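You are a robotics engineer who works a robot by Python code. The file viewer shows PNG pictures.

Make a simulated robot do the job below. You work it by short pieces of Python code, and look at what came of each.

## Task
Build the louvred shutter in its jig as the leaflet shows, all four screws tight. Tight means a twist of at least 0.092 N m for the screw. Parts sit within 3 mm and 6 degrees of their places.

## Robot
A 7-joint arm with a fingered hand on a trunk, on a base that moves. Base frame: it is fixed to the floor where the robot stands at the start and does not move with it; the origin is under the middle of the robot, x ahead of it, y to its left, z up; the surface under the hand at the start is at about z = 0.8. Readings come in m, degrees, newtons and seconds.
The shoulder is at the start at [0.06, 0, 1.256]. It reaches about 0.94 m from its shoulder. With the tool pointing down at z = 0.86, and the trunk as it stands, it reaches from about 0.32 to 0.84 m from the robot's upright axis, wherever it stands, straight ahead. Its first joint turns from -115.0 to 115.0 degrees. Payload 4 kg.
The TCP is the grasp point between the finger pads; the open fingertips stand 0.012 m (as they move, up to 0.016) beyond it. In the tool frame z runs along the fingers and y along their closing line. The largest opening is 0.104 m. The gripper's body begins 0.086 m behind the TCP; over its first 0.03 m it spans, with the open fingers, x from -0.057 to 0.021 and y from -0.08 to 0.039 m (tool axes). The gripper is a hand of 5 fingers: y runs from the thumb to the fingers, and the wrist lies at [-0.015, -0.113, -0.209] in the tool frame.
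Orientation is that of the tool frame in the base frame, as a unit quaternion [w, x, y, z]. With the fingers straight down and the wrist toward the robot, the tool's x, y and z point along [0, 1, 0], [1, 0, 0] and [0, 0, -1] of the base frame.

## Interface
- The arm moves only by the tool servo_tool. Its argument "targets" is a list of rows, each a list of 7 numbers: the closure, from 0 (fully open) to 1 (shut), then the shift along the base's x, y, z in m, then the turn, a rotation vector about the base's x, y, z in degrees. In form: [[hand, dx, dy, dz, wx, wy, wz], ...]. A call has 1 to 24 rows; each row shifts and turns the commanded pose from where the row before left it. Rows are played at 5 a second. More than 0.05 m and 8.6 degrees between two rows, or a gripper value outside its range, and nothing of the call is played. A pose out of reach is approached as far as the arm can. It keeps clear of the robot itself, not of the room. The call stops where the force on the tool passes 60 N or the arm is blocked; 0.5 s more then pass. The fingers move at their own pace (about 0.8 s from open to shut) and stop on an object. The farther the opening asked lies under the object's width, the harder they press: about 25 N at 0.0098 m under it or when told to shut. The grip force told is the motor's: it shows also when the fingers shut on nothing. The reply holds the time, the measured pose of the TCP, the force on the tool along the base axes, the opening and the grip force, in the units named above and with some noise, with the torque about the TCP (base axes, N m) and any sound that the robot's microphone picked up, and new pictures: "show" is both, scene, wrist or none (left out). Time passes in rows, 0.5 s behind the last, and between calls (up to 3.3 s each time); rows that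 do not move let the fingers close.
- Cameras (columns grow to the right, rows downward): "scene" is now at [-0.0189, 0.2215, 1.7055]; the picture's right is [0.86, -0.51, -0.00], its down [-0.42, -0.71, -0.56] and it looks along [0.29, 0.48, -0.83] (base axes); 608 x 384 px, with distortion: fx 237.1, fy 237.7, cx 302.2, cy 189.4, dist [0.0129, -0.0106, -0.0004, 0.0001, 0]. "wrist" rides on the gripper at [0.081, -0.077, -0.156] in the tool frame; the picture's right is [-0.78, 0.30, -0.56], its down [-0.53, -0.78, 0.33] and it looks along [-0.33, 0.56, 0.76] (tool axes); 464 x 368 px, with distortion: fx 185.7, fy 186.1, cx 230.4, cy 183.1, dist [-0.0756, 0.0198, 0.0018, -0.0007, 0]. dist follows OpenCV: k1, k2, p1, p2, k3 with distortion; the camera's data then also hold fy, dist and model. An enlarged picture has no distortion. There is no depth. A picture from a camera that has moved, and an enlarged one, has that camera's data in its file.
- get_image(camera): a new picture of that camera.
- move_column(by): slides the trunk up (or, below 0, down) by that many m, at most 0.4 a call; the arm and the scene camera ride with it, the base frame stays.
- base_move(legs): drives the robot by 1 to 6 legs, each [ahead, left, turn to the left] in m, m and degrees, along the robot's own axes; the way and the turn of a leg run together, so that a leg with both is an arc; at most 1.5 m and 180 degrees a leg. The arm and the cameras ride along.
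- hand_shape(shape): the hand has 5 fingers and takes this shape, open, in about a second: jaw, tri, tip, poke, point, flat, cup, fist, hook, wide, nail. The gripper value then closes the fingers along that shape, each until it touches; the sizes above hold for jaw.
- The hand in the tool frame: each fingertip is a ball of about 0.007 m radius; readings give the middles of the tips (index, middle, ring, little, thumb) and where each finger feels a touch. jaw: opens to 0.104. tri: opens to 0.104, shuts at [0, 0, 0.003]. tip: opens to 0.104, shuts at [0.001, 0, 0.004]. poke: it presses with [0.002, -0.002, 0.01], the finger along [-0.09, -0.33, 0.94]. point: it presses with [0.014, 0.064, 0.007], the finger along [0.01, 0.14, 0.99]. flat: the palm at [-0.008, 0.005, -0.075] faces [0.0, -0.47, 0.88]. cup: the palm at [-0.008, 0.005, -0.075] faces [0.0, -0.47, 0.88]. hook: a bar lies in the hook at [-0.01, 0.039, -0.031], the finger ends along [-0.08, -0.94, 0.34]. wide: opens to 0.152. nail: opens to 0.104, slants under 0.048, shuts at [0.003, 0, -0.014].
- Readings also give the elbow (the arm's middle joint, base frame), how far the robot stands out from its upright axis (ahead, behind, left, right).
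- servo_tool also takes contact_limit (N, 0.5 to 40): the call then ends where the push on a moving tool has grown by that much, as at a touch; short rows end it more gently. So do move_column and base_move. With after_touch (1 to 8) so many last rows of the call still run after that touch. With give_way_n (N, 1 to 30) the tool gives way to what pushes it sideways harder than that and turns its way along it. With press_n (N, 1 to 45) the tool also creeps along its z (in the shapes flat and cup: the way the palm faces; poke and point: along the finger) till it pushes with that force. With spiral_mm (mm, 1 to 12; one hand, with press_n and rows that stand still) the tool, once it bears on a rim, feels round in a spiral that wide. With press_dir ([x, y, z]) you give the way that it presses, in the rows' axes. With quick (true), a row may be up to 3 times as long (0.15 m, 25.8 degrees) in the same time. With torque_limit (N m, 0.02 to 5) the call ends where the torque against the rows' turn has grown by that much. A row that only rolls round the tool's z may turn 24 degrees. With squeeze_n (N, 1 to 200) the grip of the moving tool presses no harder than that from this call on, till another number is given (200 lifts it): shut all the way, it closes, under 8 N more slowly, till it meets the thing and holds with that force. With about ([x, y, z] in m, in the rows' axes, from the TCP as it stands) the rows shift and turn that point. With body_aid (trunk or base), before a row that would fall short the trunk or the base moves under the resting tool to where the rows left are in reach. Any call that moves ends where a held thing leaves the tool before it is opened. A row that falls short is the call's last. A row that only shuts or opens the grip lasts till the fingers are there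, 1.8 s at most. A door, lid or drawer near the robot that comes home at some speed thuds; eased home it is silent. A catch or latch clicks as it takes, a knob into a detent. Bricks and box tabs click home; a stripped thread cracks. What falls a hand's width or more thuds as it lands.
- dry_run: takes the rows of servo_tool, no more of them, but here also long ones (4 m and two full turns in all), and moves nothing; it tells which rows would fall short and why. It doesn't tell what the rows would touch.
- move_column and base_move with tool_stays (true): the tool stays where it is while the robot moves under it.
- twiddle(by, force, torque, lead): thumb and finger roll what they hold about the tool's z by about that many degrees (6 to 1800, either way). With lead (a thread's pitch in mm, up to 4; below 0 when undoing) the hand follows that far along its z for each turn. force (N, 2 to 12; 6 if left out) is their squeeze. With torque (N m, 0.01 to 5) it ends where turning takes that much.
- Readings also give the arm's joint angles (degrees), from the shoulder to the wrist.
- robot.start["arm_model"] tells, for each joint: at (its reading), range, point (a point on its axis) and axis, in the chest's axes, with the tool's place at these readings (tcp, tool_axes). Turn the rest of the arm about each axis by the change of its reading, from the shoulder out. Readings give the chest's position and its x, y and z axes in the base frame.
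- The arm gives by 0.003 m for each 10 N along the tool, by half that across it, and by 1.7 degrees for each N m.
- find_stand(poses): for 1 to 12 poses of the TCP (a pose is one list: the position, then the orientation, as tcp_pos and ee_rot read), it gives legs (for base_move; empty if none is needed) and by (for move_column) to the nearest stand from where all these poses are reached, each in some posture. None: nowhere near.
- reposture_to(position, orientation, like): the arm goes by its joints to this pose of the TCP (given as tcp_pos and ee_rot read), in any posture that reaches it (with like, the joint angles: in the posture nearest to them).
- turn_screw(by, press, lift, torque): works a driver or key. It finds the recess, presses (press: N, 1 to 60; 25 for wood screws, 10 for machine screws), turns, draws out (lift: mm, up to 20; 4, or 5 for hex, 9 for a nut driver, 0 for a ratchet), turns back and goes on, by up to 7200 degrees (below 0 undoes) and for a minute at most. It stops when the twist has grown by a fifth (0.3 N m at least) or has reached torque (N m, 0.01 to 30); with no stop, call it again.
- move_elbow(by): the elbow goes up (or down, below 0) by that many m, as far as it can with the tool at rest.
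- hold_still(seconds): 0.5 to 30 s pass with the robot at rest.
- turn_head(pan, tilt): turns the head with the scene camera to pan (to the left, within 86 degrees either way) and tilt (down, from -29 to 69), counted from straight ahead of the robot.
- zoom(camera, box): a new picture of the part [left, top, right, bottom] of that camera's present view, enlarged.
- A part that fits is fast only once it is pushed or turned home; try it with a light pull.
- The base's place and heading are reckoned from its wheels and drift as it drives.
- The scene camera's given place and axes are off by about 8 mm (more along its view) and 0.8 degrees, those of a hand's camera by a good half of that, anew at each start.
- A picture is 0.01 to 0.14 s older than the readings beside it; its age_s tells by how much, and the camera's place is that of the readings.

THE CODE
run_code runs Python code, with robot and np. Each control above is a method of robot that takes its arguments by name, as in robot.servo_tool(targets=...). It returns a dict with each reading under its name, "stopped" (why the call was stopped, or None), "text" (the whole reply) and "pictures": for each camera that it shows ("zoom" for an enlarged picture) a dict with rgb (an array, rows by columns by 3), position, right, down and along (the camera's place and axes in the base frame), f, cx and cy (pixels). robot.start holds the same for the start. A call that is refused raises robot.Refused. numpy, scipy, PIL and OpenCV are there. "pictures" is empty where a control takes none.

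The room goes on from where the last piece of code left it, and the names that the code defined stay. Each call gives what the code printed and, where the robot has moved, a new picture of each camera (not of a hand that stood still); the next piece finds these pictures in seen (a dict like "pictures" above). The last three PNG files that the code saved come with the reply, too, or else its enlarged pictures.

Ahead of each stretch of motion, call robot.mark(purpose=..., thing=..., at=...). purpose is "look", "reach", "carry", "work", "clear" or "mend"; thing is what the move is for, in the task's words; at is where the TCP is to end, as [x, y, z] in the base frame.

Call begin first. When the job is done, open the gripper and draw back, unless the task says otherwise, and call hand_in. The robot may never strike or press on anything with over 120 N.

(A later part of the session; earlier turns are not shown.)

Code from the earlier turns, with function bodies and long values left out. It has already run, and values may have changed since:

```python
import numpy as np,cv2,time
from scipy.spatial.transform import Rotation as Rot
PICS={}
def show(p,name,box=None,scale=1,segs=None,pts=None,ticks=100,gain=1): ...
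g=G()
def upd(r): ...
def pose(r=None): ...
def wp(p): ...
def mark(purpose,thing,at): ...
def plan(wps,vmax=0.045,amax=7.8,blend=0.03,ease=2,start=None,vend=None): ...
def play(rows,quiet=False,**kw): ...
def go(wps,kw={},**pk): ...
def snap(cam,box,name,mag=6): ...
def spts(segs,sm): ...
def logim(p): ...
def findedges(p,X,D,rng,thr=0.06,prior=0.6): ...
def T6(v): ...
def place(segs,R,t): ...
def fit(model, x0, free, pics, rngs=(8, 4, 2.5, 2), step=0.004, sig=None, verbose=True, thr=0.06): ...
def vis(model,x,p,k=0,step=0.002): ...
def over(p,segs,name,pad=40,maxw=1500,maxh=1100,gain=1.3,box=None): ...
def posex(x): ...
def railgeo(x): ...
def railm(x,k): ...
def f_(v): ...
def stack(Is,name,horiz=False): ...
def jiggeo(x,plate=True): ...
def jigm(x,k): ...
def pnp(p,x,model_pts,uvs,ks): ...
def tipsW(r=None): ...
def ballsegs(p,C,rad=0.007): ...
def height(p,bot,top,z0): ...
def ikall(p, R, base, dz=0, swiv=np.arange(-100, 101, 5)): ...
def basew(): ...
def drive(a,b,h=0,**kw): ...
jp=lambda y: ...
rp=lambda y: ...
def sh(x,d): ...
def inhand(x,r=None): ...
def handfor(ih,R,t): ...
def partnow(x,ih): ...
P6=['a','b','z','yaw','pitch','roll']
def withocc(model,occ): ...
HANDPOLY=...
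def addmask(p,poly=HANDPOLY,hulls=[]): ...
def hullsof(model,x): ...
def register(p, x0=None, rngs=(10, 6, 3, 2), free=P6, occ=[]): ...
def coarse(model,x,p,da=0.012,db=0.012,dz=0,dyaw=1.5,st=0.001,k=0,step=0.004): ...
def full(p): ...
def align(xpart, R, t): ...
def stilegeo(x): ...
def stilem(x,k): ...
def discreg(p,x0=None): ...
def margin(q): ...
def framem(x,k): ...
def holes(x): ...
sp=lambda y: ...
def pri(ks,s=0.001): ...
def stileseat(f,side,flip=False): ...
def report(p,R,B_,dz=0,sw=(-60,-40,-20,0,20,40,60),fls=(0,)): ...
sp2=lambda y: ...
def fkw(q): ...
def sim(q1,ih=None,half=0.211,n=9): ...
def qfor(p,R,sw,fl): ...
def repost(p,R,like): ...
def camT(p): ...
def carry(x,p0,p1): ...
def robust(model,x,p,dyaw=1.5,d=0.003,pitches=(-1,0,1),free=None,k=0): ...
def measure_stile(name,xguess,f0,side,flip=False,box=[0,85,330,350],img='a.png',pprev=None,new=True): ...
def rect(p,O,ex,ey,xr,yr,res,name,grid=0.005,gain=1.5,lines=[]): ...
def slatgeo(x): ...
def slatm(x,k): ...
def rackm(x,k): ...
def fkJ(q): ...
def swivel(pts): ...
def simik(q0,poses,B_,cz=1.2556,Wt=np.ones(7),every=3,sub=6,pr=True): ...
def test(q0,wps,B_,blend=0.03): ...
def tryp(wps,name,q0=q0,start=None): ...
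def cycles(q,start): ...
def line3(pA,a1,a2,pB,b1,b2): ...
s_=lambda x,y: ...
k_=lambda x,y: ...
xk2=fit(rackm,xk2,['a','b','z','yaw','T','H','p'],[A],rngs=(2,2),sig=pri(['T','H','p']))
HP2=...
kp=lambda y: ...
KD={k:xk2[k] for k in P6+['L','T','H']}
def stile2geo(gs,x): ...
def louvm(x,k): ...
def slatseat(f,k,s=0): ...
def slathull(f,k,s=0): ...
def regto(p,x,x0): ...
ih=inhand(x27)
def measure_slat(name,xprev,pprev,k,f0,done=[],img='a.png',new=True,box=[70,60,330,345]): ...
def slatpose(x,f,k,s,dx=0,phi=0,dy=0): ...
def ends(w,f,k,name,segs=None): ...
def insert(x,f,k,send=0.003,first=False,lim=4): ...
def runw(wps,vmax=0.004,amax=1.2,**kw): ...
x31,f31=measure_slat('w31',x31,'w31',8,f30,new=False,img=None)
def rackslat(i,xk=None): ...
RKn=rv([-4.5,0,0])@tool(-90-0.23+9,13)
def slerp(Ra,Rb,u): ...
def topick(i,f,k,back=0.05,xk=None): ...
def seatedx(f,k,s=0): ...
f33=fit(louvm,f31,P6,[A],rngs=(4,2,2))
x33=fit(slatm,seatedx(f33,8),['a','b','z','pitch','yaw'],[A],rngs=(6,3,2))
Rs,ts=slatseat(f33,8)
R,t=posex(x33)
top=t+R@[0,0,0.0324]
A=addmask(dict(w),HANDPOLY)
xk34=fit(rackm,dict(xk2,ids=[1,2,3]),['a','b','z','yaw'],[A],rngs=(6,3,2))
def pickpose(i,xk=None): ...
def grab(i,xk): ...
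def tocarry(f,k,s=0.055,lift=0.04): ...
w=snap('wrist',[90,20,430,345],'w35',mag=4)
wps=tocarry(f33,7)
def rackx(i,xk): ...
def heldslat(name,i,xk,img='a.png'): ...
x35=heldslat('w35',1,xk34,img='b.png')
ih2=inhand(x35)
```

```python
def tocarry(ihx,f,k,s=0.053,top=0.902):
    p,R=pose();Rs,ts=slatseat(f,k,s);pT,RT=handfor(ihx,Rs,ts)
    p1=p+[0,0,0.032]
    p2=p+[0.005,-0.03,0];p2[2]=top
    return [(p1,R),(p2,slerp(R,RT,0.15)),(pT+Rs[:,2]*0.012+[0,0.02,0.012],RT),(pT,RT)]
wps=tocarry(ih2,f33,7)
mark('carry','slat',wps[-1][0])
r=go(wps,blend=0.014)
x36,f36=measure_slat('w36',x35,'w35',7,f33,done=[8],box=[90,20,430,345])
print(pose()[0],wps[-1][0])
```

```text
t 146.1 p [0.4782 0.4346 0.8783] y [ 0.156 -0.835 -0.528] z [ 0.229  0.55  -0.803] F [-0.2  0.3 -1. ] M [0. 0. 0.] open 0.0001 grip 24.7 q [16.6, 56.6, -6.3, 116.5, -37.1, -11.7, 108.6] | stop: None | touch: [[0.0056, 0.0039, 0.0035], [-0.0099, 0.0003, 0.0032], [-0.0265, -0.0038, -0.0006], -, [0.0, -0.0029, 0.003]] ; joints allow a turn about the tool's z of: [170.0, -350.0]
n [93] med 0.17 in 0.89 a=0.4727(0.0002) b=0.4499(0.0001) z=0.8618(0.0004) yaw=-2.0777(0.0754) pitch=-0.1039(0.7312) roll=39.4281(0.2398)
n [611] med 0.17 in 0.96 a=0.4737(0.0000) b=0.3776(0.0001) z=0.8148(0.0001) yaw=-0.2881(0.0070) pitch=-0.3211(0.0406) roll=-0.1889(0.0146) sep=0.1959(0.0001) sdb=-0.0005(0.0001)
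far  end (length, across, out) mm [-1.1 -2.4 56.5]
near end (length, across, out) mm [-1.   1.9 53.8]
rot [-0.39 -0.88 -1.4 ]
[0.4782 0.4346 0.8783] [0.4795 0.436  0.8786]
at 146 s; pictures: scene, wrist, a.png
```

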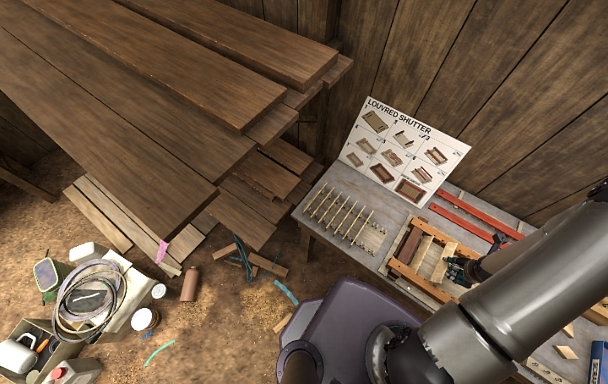

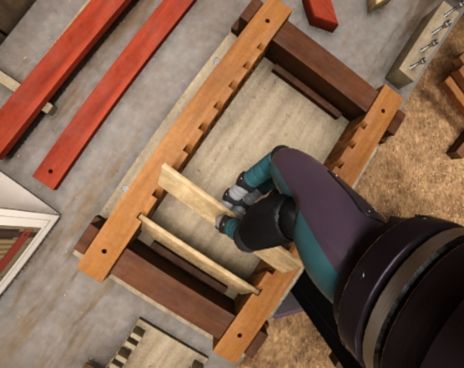

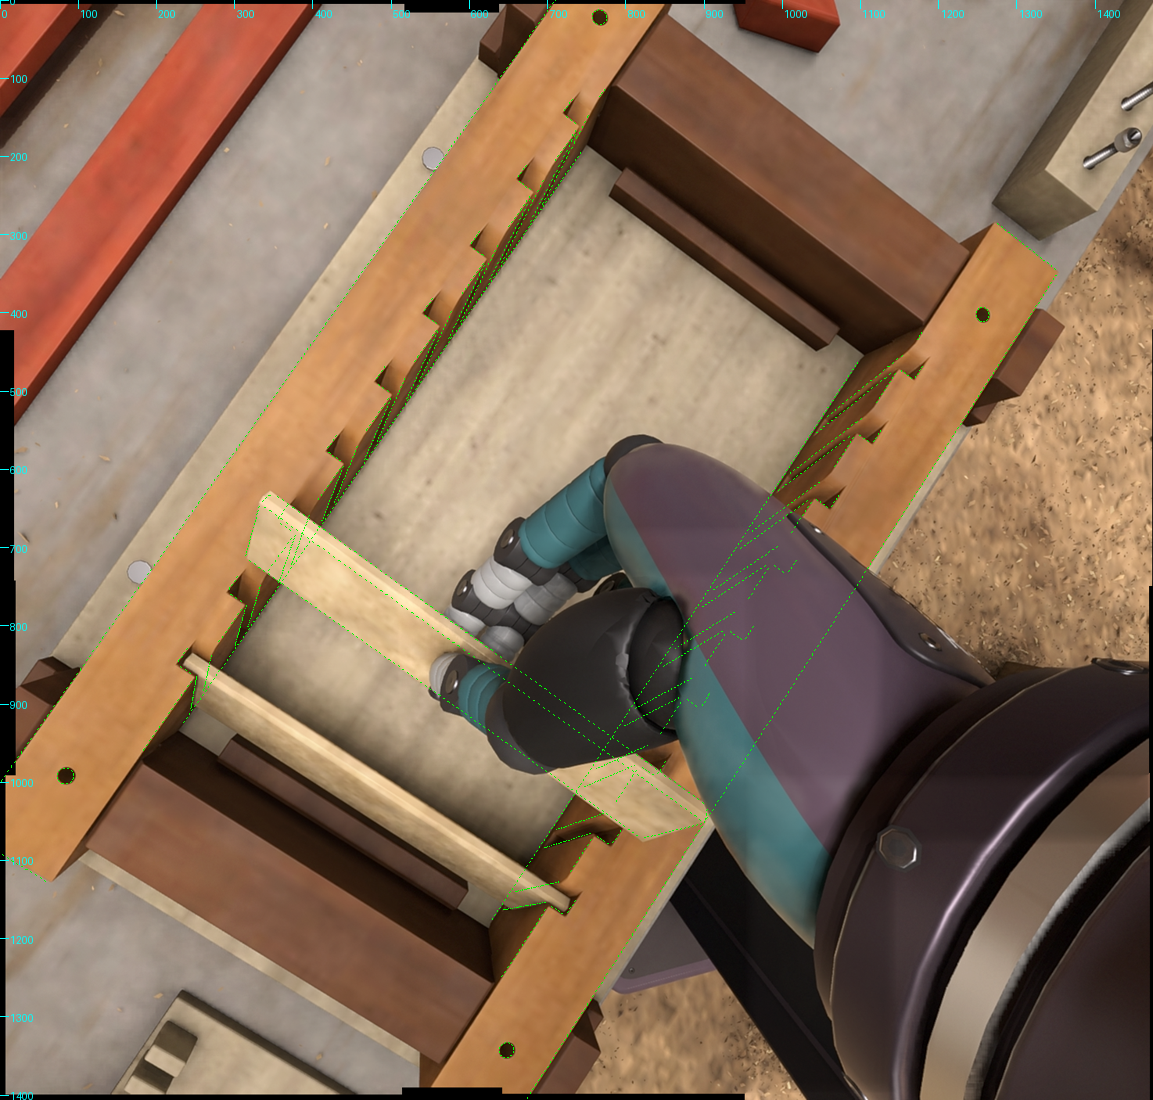

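```python
def tcpofpic(p):
    # raw picture -> TCP in bench frame
    Rc=np.array([p['right'],p['down'],p['along']]).T
    Rm=np.array([[-0.78,0.30,-0.56],[-0.53,-0.78,0.33],[-0.33,0.56,0.76]]).T
    u,_,vt=np.linalg.svd(Rm);Rm=u@vt
    Rt=Rc@Rm.T
    return g.Rw@(np.array(p['position'])-Rt@[0.081,-0.077,-0.156])
for n in ['w33','w34','w35','w36']: print(n,tcpofpic(PICS[n]).round(4),PICS[n].keys())
for i in range(4):
    r=robot.get_image(camera='wrist');print(r.keys(),tcpofpic(r['pictures']['wrist']).round(4), r.get('tcp_pos'))
print(pose()[0])
print(g.log[-6:])
```

```text
w33 [0.4787 0.4981 0.8415] dict_keys(['rgb', 'f', 'cx', 'cy', 'cam', 'position', 'right', 'down', 'along', 'Rw', 'tw', 'r'])
w34 [0.4362 0.693  0.8564] dict_keys(['rgb', 'f', 'cx', 'cy', 'cam', 'position', 'right', 'down', 'along', 'Rw', 'tw', 'r'])
w35 [0.439  0.693  0.8333] dict_keys(['rgb', 'f', 'cx', 'cy', 'cam', 'position', 'right', 'down', 'along', 'Rw', 'tw', 'r'])
w36 [0.4802 0.4348 0.8786] dict_keys(['rgb', 'f', 'cx', 'cy', 'cam', 'position', 'right', 'down', 'along', 'Rw', 'tw', 'r'])
dict_keys(['stopped', 'text', 'taken', 'pictures']) [0.4802 0.4348 0.8786] None
dict_keys(['stopped', 'text', 'taken', 'pictures']) [0.4802 0.4348 0.8786] None
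dict_keys(['stopped', 'text', 'taken', 'pictures']) [0.4802 0.4348 0.8786] None
dict_keys(['stopped', 'text', 'taken', 'pictures']) [0.4802 0.4348 0.8786] None
[0.4782 0.4346 0.8783]
["time: 135.3\ntcp_pos: [0.2268, 0.6504, 0.8411]\nee_rot: [-0.319, 0.917, 0.233, 0.058]\nft_force: [-0.2, 1.5, 3.2]\ntorque: [-0.04, 0.04, -0.05]\nopening: 0.0\ngrasp_force: 24.9\nshape: jaw\nfingertips: [[0.0063, 0.0067, 0.005], [-0.0111, 0.0045, 0.0038], [-0.0279, 0.0035, 0.0003], [-0.0419, 0.0011, -0.0132], [-0.0002, -0.0092, 0.0014]]\ntouch: [[0.0073, 0.0017, 0.0043], [-0.0111, -0.0012, 0.0034], [-0.0272, -0.0019, -0.0008], [-0.0424, -0.0055, -0.0112], [0.0004, -0.0054, 0.0035]]\njoint angles: [12.2, 62.6, -1.1, 115.6, -9.7, -13.3, 88.6]\nelbow: [0.154, 0.5993, 1.4172]\njoints allow a turn about the tool's z of: [170.0, -360.0]\ntrunk travel left (down, up): [-0.836, 0.154]\nrobot x, y, heading: [-0.2063, 0.5029, 25.0]\nstands out: [0.468, 0.276, 0.278, 0.276]\nchest position: [-0.2014, 0.5047, 1.2567]\nchest axes: [[0.9069, 0.4213, -0.0016], [-0.4213, 0.9069, -0.0005], [0.0013, 0.0011, 1.0]]\nhead pan, tilt: [35.0, 60.1]", "time: 136.5\ntcp_pos: [0.2248, 0.6509, 0.8408]\nee_rot: [-0.32, 0.916, 0.233, 0.059]\nft_force: [0.6, -0.1, -0.1]\nmean force: [0.32, 0.56, 0.86]\ntorque: [-0.01, 0.01, 0.02]\nopening: 0.0225\ngrasp_force: 0.0\nshape: jaw\nfingertips: [[0.0063, 0.0186, 0.0041], [-0.0112, 0.0182, 0.0043], [-0.0284, 0.0193, 0.0001], [-0.0434, 0.0207, -0.0125], [-0.0005, -0.02, 0.003]]\njoint angles: [12.2, 62.8, -1.1, 115.6, -9.7, -13.6, 88.5]\nelbow: [0.1538, 0.5975, 1.4168]\njoints allow a turn about the tool's z of: [170.0, -360.0]\ntrunk travel left (down, up): [-0.836, 0.154]\nrobot x, y, heading: [-0.2063, 0.5029, 25.0]\nstands out: [0.469, 0.276, 0.278, 0.276]\nchest position: [-0.2014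, 0.5045, 1.2567]\nchest axes: [[0.9069, 0.4213, -0.0016], [-0.4213, 0.9069, -0.0003], [0.0013, 0.0009, 1.0]]\nhead pan, tilt: [35.0, 60.1]", "time: 139.7\ntcp_pos: [0.1047, 0.8104, 0.8574]\nee_rot: [0.003, 0.949, 0.292, 0.117]\nft_force: [-0.1, 0.1, -0.5]\ntorque: [-0.01, -0.01, 0.0]\nopening: 0.0224\ngrasp_force: 0.1\nshape: jaw\nfingertips: [[0.0052, 0.0179, 0.004], [-0.0112, 0.0182, 0.0043], [-0.0284, 0.0193, 0.0001], [-0.0434, 0.0207, -0.0125], [-0.0004, -0.0184, 0.0023]]\njoint angles: [-84.7, 83.7, -45.7, 104.1, 26.9, 32.6, 121.9]\nelbow: [-0.2632, 0.8553, 1.2909]\njoints allow a turn about the tool's z of: [140.0, -70.0]\ntrunk travel left (down, up): [-0.836, 0.154]\nrobot x, y, heading: [-0.2063, 0.5029, 25.0]\nstands out: [0.429, 0.276, 0.416, 0.276]\nchest position: [-0.2039, 0.5068, 1.2562]\nchest axes: [[0.9069, 0.4213, -0.0007], [-0.4213, 0.9069, -0.0022], [-0.0003, 0.0023, 1.0]]\nhead pan, tilt: [35.0, 60.1]", "time: 141.2\ntcp_pos: [0.1088, 0.8131, 0.8352]\nee_rot: [0.007, 0.95, 0.292, 0.113]\nft_force: [0.3, 1.2, 0.6]\ntorque: [-0.02, -0.02, 0.02]\nopening: 0.0224\ngrasp_force: 0.0\nshape: jaw\nfingertips: [[0.0052, 0.0179, 0.004], [-0.0112, 0.0182, 0.0043], [-0.0284, 0.0193, 0.0001], [-0.0434, 0.0207, -0.0125], [-0.0004, -0.0184, 0.0023]]\njoint angles: [-83.5, 87.0, -44.5, 101.0, 27.5, 32.6, 122.8]\nelbow: [-0.2583, 0.8588, 1.2767]\njoints allow a turn about the tool's z of: [130.0, -70.0]\ntrunk travel left (down, up): [-0.836, 0.154]\nrobot x, y, heading: [-0.2063, 0.5029, 25.0]\nstands out: [0.431, 0.276, 0.415, 0.276]\nchest position: [-0.2038, 0.5068, 1.2562]\nchest axes: [[0.9069, 0.4213, -0.0007], [-0.4213, 0.9069, -0.0022], [-0.0003, 0.0023, 1.0]]\nhead pan, tilt: [35.0, 60.1]", "time: 142.9\ntcp_pos: [0.1086, 0.8126, 0.835]\nee_rot: [0.008, 0.95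, 0.291, 0.113]\nft_force: [-0.1, 0.2, 0.3]\nmean force: [-0.1, -0.15, -0.14]\ntorque: [-0.01, -0.06, 0.06]\nopening: 0.0011\ngrasp_force: 25.0\nshape: jaw\nfingertips: [[0.0062, 0.008, 0.0034], [-0.0108, 0.0048, 0.0031], [-0.0279, 0.0019, 0.0002], [-0.0432, 0.0029, -0.0123], [0.0008, -0.0079, 0.0024]]\ntouch: [[0.0064, 0.0045, 0.0039], [-0.011, 0.0004, 0.0026], [-0.0271, -0.0026, -0.0001], -, [0.0014, -0.0032, 0.0019]]\njoint angles: [-83.5, 87.0, -44.5, 101.0, 27.4, 32.8, 122.9]\nelbow: [-0.2583, 0.8588, 1.2767]\njoints allow a turn about the tool's z of: [130.0, -70.0]\ntrunk travel left (down, up): [-0.836, 0.154]\nrobot x, y, heading: [-0.2063, 0.5029, 25.0]\nstands out: [0.429, 0.276, 0.415, 0.276]\nchest position: [-0.2037, 0.5068, 1.2562]\nchest axes: [[0.9069, 0.4212, -0.0008], [-0.4212, 0.9069, -0.0021], [-0.0002, 0.0023, 1.0]]\nhead pan, tilt: [35.0, 60.1]", "time: 146.1\ntcp_pos: [0.2518, 0.5951, 0.8783]\nee_rot: [-0.306, 0.917, 0.245, 0.069]\nft_force: [-0.3, 0.2, -1.0]\ntorque: [0.0, 0.0, 0.0]\nopening: 0.0001\ngrasp_force: 24.7\nshape: jaw\nfingertips: [[0.0048, 0.008, 0.0043], [-0.011, 0.0053, 0.0043], [-0.0267, 0.0015, -0.0003], [-0.0432, 0.0029, -0.0123], [0.0008, -0.0079, 0.0024]]\ntouch: [[0.0056, 0.0039, 0.0035], [-0.0099, 0.0003, 0.0032], [-0.0265, -0.0038, -0.0006], -, [0.0, -0.0029, 0.003]]\njoint angles: [16.6, 56.6, -6.3, 116.5, -37.1, -11.7, 108.6]\nelbow: [0.1396, 0.5721, 1.447]\njoints allow a turn about the tool's z of: [170.0, -350.0]\ntrunk travel left (down, up): [-0.836, 0.154]\nrobot x, y, heading: [-0.2063, 0.5029, 25.0]\nstands out: [0.468, 0.276, 0.278, 0.276]\nchest position: [-0.2001, 0.5039, 1.2552]\nchest axes: [[0.907, 0.4212, -0.0015], [-0.4212, 0.907, -0.0001], [0.0013, 0.0008, 1.0]]\nhead pan, tilt: [35.0, 60.1]"]
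at 146 s; pictures: none, as the robot has not moved
```

```python
wp1=slatpose(x36,f36,7,0.0465,-0.0008,1.5)
mark('carry','slat',wp1[0])
r=runw([wp1],vmax=0.005,amax=1.5)
x37,f37=measure_slat('w37',x36,'w36',7,f36,done=[8],box=[90,20,430,345])
ends(wp(PICS['w37']),f37,7,'b.png')
```

```text
t 147.0 p [0.479  0.4427 0.8724] y [ 0.183 -0.824 -0.536] z [ 0.187  0.565 -0.804] F [ 0.3  0.3 -0.3] M [-0.   -0.03  0.  ] open 0.0 grip 25.0 q [17.5, 57.5, -4.5, 115.3, -39.0, -10.2, 107.7] | stop: None | touch: [[0.0078, 0.0035, 0.0032], [-0.0111, -0.0008, 0.0029], [-0.0276, -0.0021, 0.0001], -, [0.0006, -0.0031, 0.0025]] ; joints allow a turn about the tool's z of: [170.0, -350.0]
short by mm [-0.5  2.3  0.8]
n [72] med 0.79 in 0.58 a=0.4733(0.0002) b=0.4606(0.0002) z=0.8545(0.0003) yaw=2.2537(0.0906) pitch=2.6001(0.5826) roll=40.1534(0.3486)
n [608] med 0.16 in 0.95 a=0.4720(0.0000) b=0.3789(0.0001) z=0.8157(0.0001) yaw=-0.2892(0.0072) pitch=-0.2820(0.0419) roll=-0.1385(0.0143) sep=0.1959(0.0001) sdb=-0.0005(0.0001)
far  end (length, across, out) mm [ 0.9  2.1 36.7]
near end (length, across, out) mm [ 1.3  1.4 48.8]
rot [0.24 3.94 0.22]
at 147 s; pictures: scene, wrist, a.png, b.png
```

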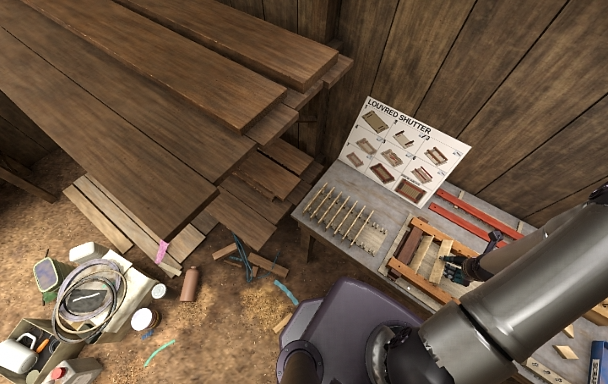

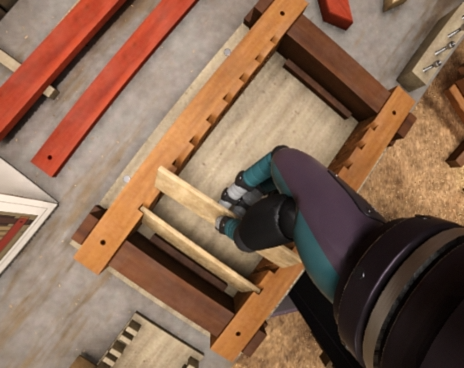

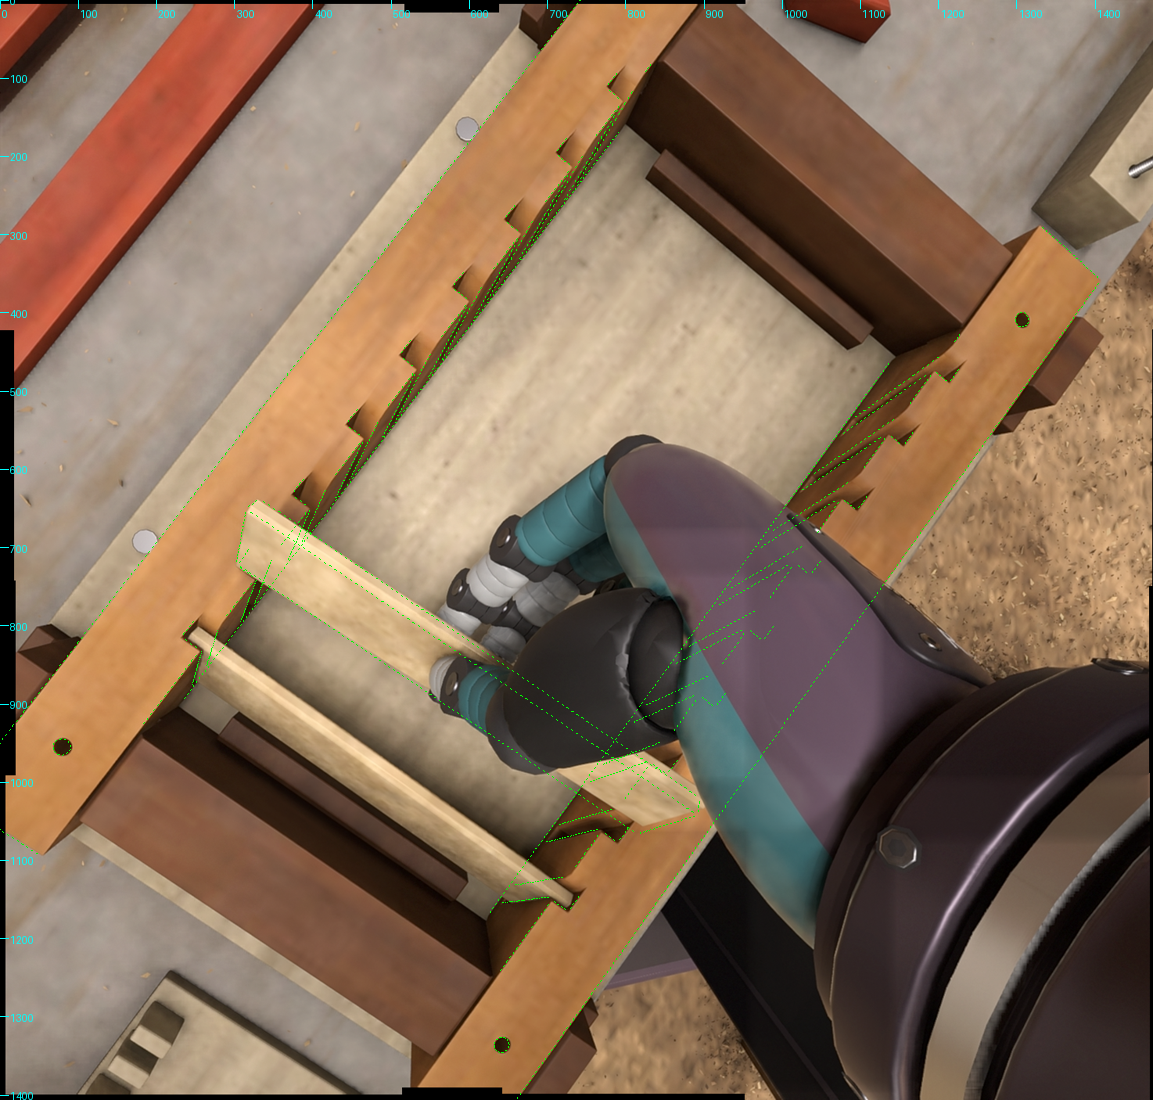

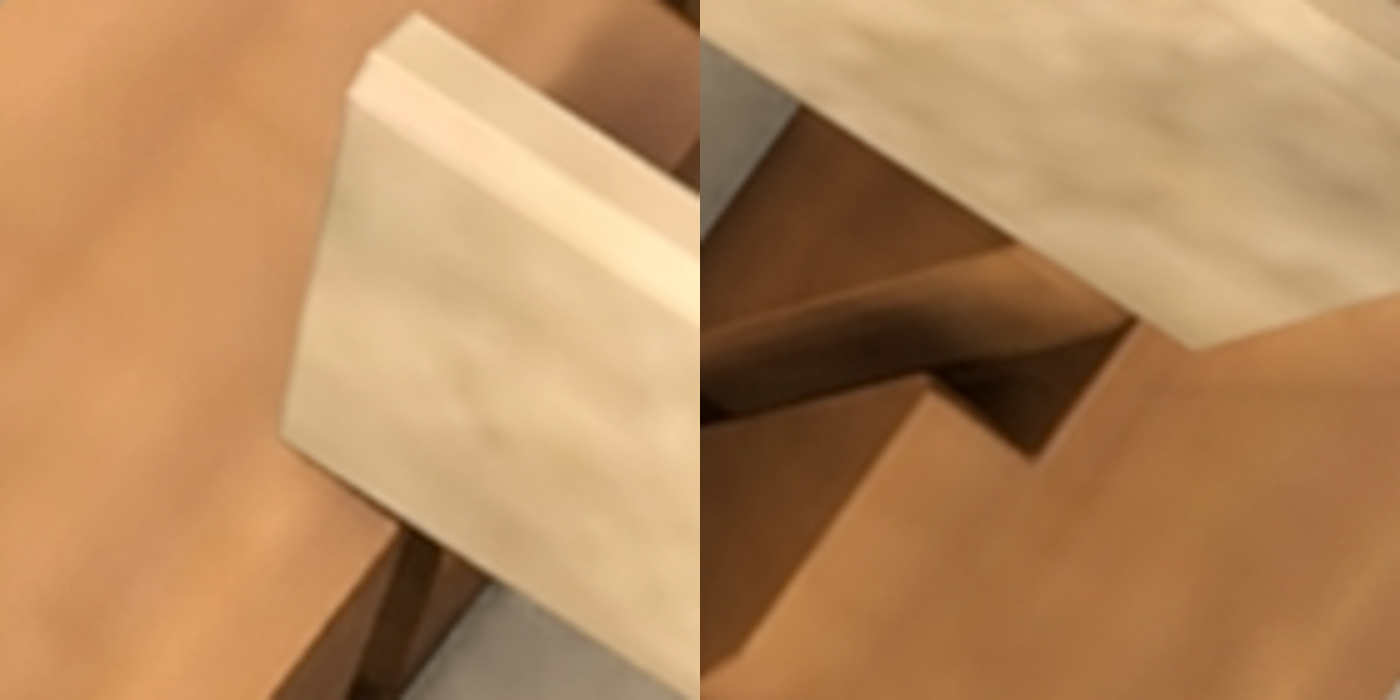

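```python
def fitslat(w,xg,poly=None,hulls=[]):
    A=addmask(dict(w),HP2 if poly is None else poly,hulls=hulls)
    return robust(slatm,xg,A,dyaw=3.0,d=0.003,pitches=(-3,-1.5,0,1.5,3))
w=wp(PICS['w37']);xg=carry(x36,wp(PICS['w36']),w)
x37=fitslat(w,xg)
def endsrep(x,f,k):
    Rs,ts=slatseat(f,k);R,t=posex(x)
    for s,n in((1,'far '),(-1,'near')): print(n,'end (length, across, out) mm',(1000*Rs.T@(R@[s*x['L']/2,0,0]+t-(Rs@[s*x['L']/2,0,0]+ts))).round(1))
    print('rot',np.degrees(Rot.from_matrix(Rs.T@R).as_rotvec()).round(2))
endsrep(x37,f37,7);endsrep(xg,f37,7)
over(w,vis(slatm,x37,w),'a.png',box=[200,550,1000,1150],gain=1.1)
w6=wp(PICS['w36']);over(w6,vis(slatm,x36,w6),'b.png',box=[200,550,1000,1150],gain=1.1)
```

```text
n [101] med 0.27 in 0.96 a=0.4720(0.0002) b=0.4589(0.0001) z=0.8554(0.0004) yaw=3.1270(0.0808) pitch=0.0600(0.5393) roll=39.0312(0.1735)
far  end (length, across, out) mm [-0.3  4.9 40.6]
near end (length, across, out) mm [ 0.  -2.9 48.5]
rot [-0.82  2.54  2.54]
far  end (length, across, out) mm [-1.3  1.7 43.3]
near end (length, across, out) mm [-1.3  1.6 48.1]
rot [-0.02  1.58  0.04]
at 147 s; pictures: a.png, b.png
```

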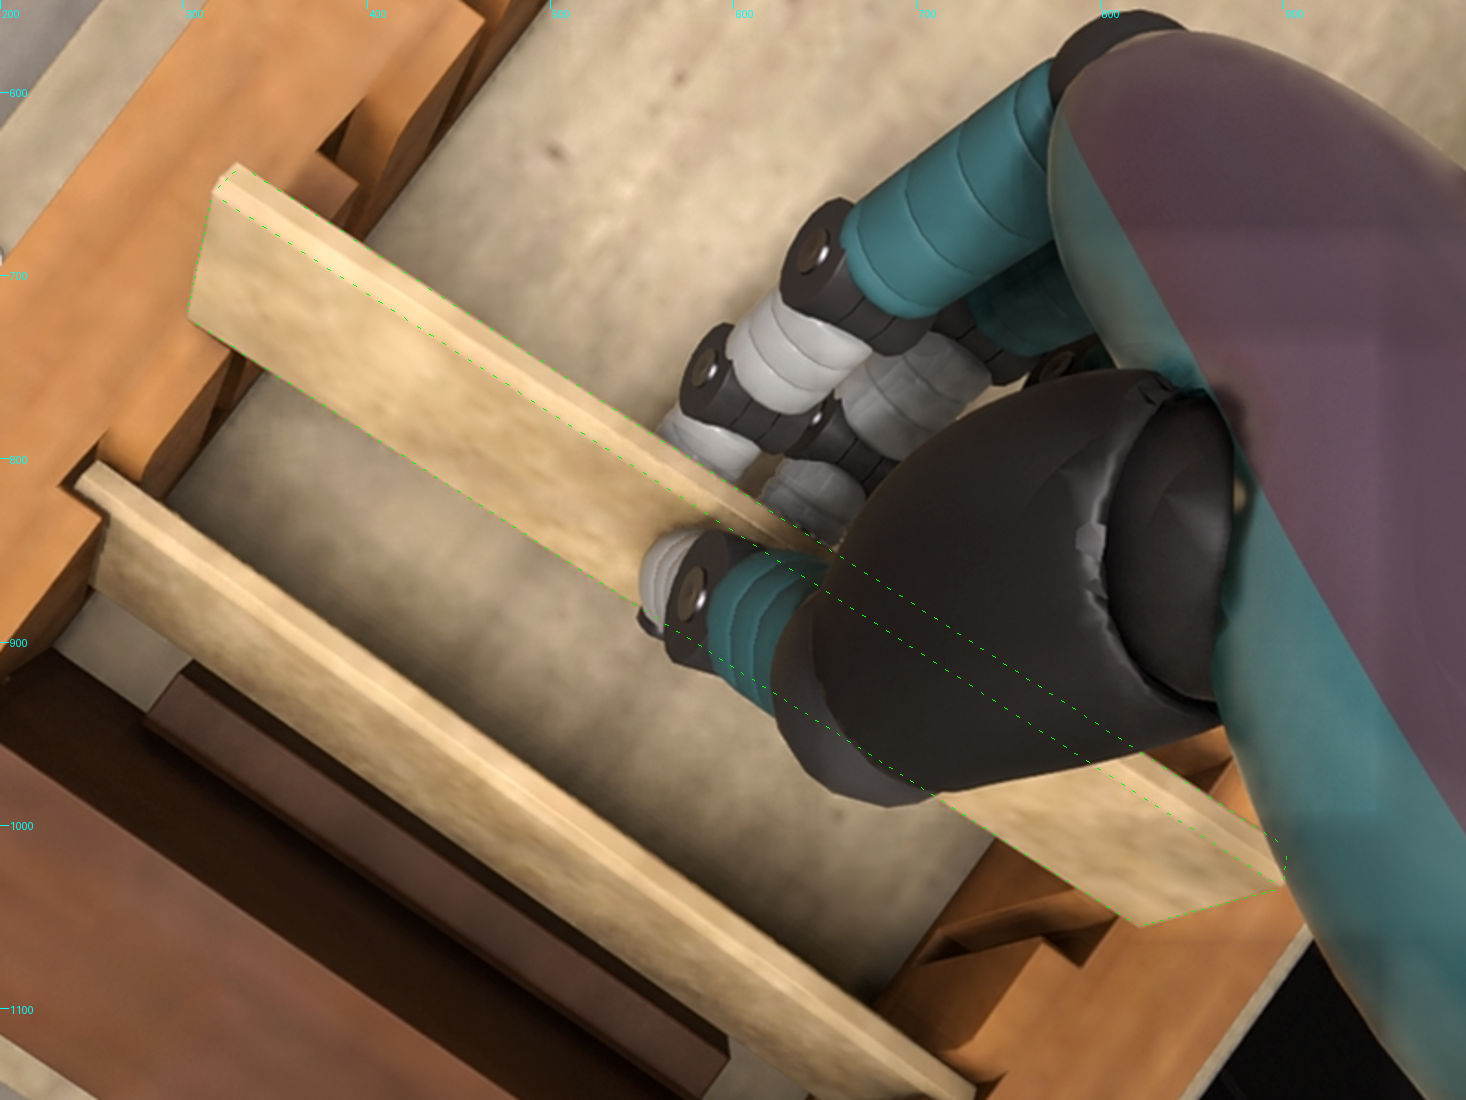

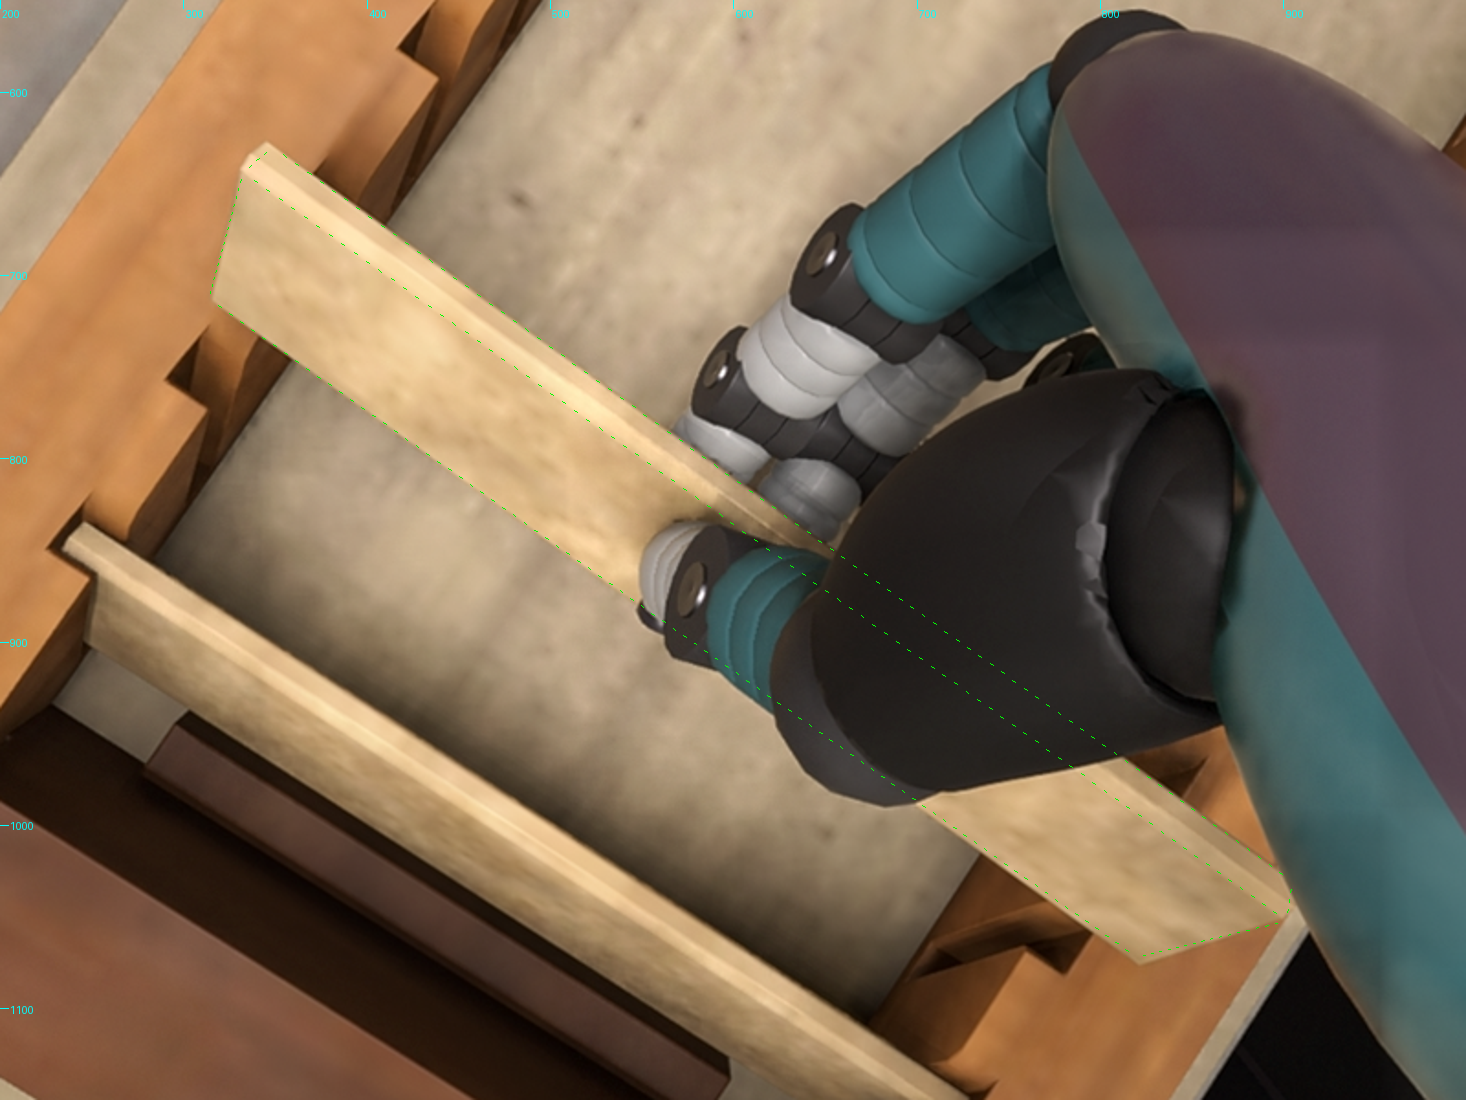

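```python
xp=x37;pn='w37'
for j in range(3):
    r=robot.hold_still(seconds=0.5);upd(r);print(r['mean force'] if 'mean force' in r else '',r['touch'],r['opening'])
    n='w38%d'%j;w=wp(snap('wrist',[90,20,430,345],n,mag=4))
    x=fitslat(w,carry(xp,wp(PICS[pn]),w));f=carry(f37,wp(PICS['w37']),w)
    endsrep(x,f,7);xp=x;pn=n
```

```text
[-0.44, -0.03, -0.48] [[0.0088, 0.0033, 0.0044], [-0.0107, 0.0006, 0.0033], [-0.027, -0.0024, 0.0001], None, [0.0002, -0.0043, 0.0028]] 0.0
n [100] med 0.3 in 0.99 a=0.4716(0.0002) b=0.4590(0.0001) z=0.8548(0.0004) yaw=3.1219(0.0801) pitch=0.0728(0.5299) roll=39.0778(0.1789)
far  end (length, across, out) mm [-0.3  4.9 40.6]
near end (length, across, out) mm [ 0.  -2.9 48.4]
rot [-0.78  2.55  2.54]
[0.1, 0.19, -0.33] [[0.0083, 0.0031, 0.0039], [-0.0106, -0.0003, 0.003], [-0.0267, -0.0022, 0.0], None, [0.0004, -0.0034, 0.0031]] 0.0
n [100] med 0.25 in 0.97 a=0.4718(0.0002) b=0.4590(0.0001) z=0.8548(0.0004) yaw=3.1492(0.0805) pitch=0.3164(0.5280) roll=39.1026(0.1603)
far  end (length, across, out) mm [-0.2  4.6 40.2]
near end (length, across, out) mm [ 0.2 -2.7 48.7]
rot [-0.77  2.77  2.41]
[-0.01, 0.02, -0.18] [[0.0074, 0.0032, 0.0038], [-0.0103, -0.0001, 0.0032], [-0.0274, -0.0023, 0.0002], None, [0.0005, -0.0041, 0.0032]] 0.0
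n [99] med 0.23 in 0.98 a=0.4718(0.0002) b=0.4591(0.0001) z=0.8549(0.0004) yaw=3.0641(0.0793) pitch=0.4353(0.5317) roll=39.0528(0.1680)
far  end (length, across, out) mm [-0.2  4.4 40.1]
near end (length, across, out) mm [ 0.2 -2.4 48.8]
rot [-0.82  2.81  2.26]
at 149 s; pictures: scene, wrist, 813_zoom.png, 814_zoom.png, 815_zoom.png
```

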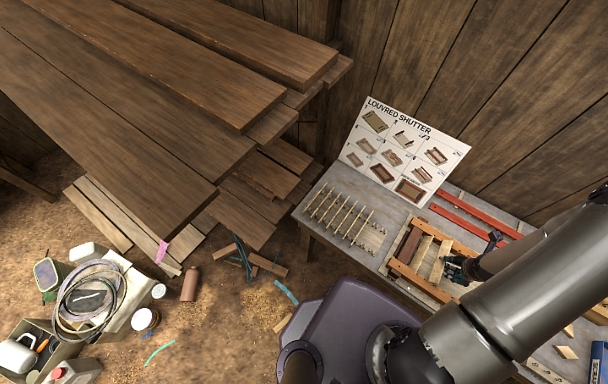

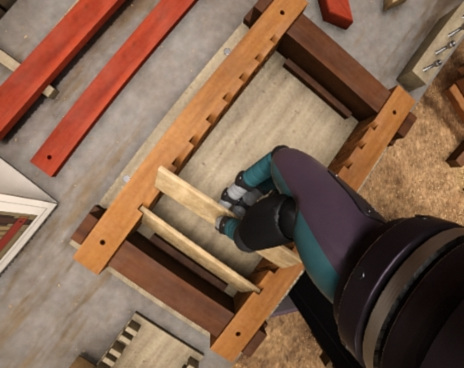

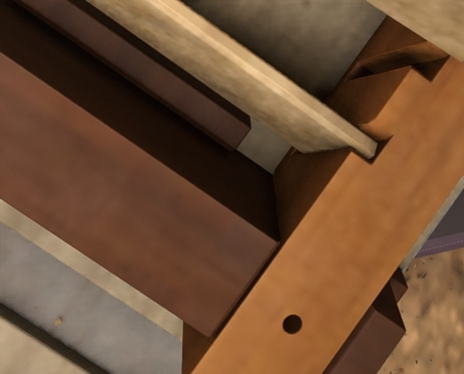

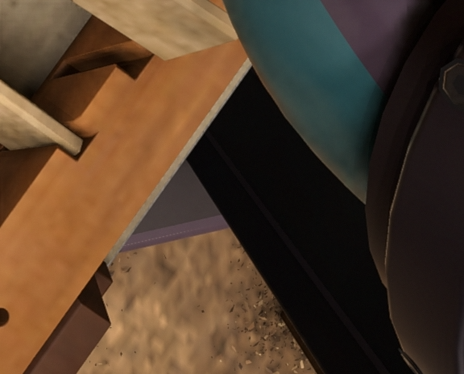

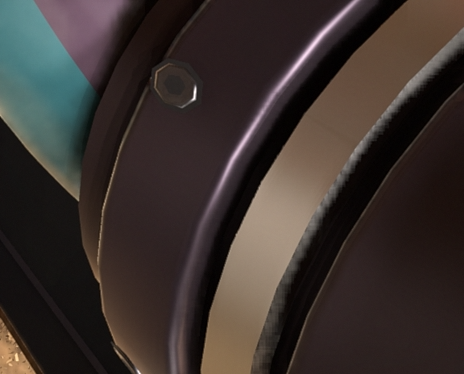

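```python
def measure_slat(name,xprev,pprev,k,f0,done=[],img='a.png',new=True,box=[90,20,430,345],obox=[150,500,1100,1250]):
    w=wp(snap('wrist',box,name,mag=4) if new else PICS[name])
    xg=carry(xprev,wp(PICS[pprev]),w)
    x=fitslat(w,xg)
    hl=hullsof(slatm,x)
    A=addmask(dict(w),HP2,hulls=hl+[slathull(f0,j) for j in done])
    f=coarse(louvm,f0,A,0.005,0.005,dz=0.004,dyaw=0.5,step=0.006);f=fit(louvm,f,P6,[A],rngs=(4,2),verbose=False)
    A=addmask(dict(w),HP2,hulls=hl+[slathull(f,j) for j in done])
    f=fit(louvm,f,P6+['sep','sdb'],[A],rngs=(2,2),sig=dict(sep=0.0003,sdb=0.0005))
    endsrep(x,f,k);ihn=inhand(x);print('in hand',(1000*ihn[1]).round(1),np.degrees(Rot.from_matrix(ih[0].T@ihn[0]).as_rotvec()).round(1))
    if img: over(w,vis(slatm,x,w)+vis(louvm,f,w),img,box=obox,gain=1.1)
    return x,f
x38,f38=measure_slat('w382',xp,'w382',7,f37,done=[8],new=False,img=None)
wp1=slatpose(x38,f38,7,0.046,-0.0007,1.5)
mark('carry','slat',wp1[0])
r=runw([wp1],vmax=0.003,amax=1.3)
x39,f39=measure_slat('w39',x38,'w382',7,f38,done=[8])
ends(wp(PICS['w39']),f39,7,'b.png')
```

```text
n [99] med 0.22 in 0.98 a=0.4718(0.0002) b=0.4591(0.0001) z=0.8549(0.0004) yaw=3.0642(0.0792) pitch=0.4356(0.5315) roll=39.0531(0.1680)
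n [607] med 0.15 in 0.95 a=0.4721(0.0000) b=0.3789(0.0001) z=0.8158(0.0001) yaw=-0.2904(0.0071) pitch=-0.2872(0.0411) roll=-0.1412(0.0142) sep=0.1959(0.0001) sdb=-0.0005(0.0001)
far  end (length, across, out) mm [-0.6  4.2 39.7]
near end (length, across, out) mm [-0.2 -2.6 48.3]
rot [-0.81  2.79  2.25]
in hand [-10.3  -5.4  21.5] [ 1.6 -1.9  0.6]
t 149.6 p [0.4795 0.4394 0.8731] y [ 0.148 -0.822 -0.549] z [ 0.21   0.569 -0.795] F [ 0.3  0.2 -0.8] M [ 0.04 -0.04 -0.01] open 0.0 grip 25.2 q [19.3, 57.5, -3.3, 115.2, -38.6, -9.4, 108.6] | stop: None | touch: [[0.0078, 0.0031, 0.0035], [-0.0101, -0.0004, 0.003], [-0.0271, -0.0032, 0.0006], -, [0.0003, -0.0038, 0.0032]] ; joints allow a turn about the tool's z of: [170.0, -350.0]
short by mm [ 1.8 -1.1  0.4]
n [101] med 0.26 in 0.93 a=0.4720(0.0002) b=0.4546(0.0001) z=0.8545(0.0003) yaw=0.6495(0.0922) pitch=0.6347(0.5439) roll=39.9547(0.1584)
n [611] med 0.16 in 0.96 a=0.4716(0.0000) b=0.3770(0.0001) z=0.8151(0.0001) yaw=-0.2949(0.0072) pitch=-0.2471(0.0434) roll=-0.1882(0.0142) sep=0.1958(0.0001) sdb=-0.0005(0.0001)
far  end (length, across, out) mm [ 0.2 -0.5 43.8]
near end (length, across, out) mm [ 0.3 -1.3 48. ]
rot [0.14 1.38 0.27]
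in hand [-12.   -3.4  21.9] [ 1.8 -1.9  0.5]
at 150 s; pictures: scene, wrist, a.png, b.png
```

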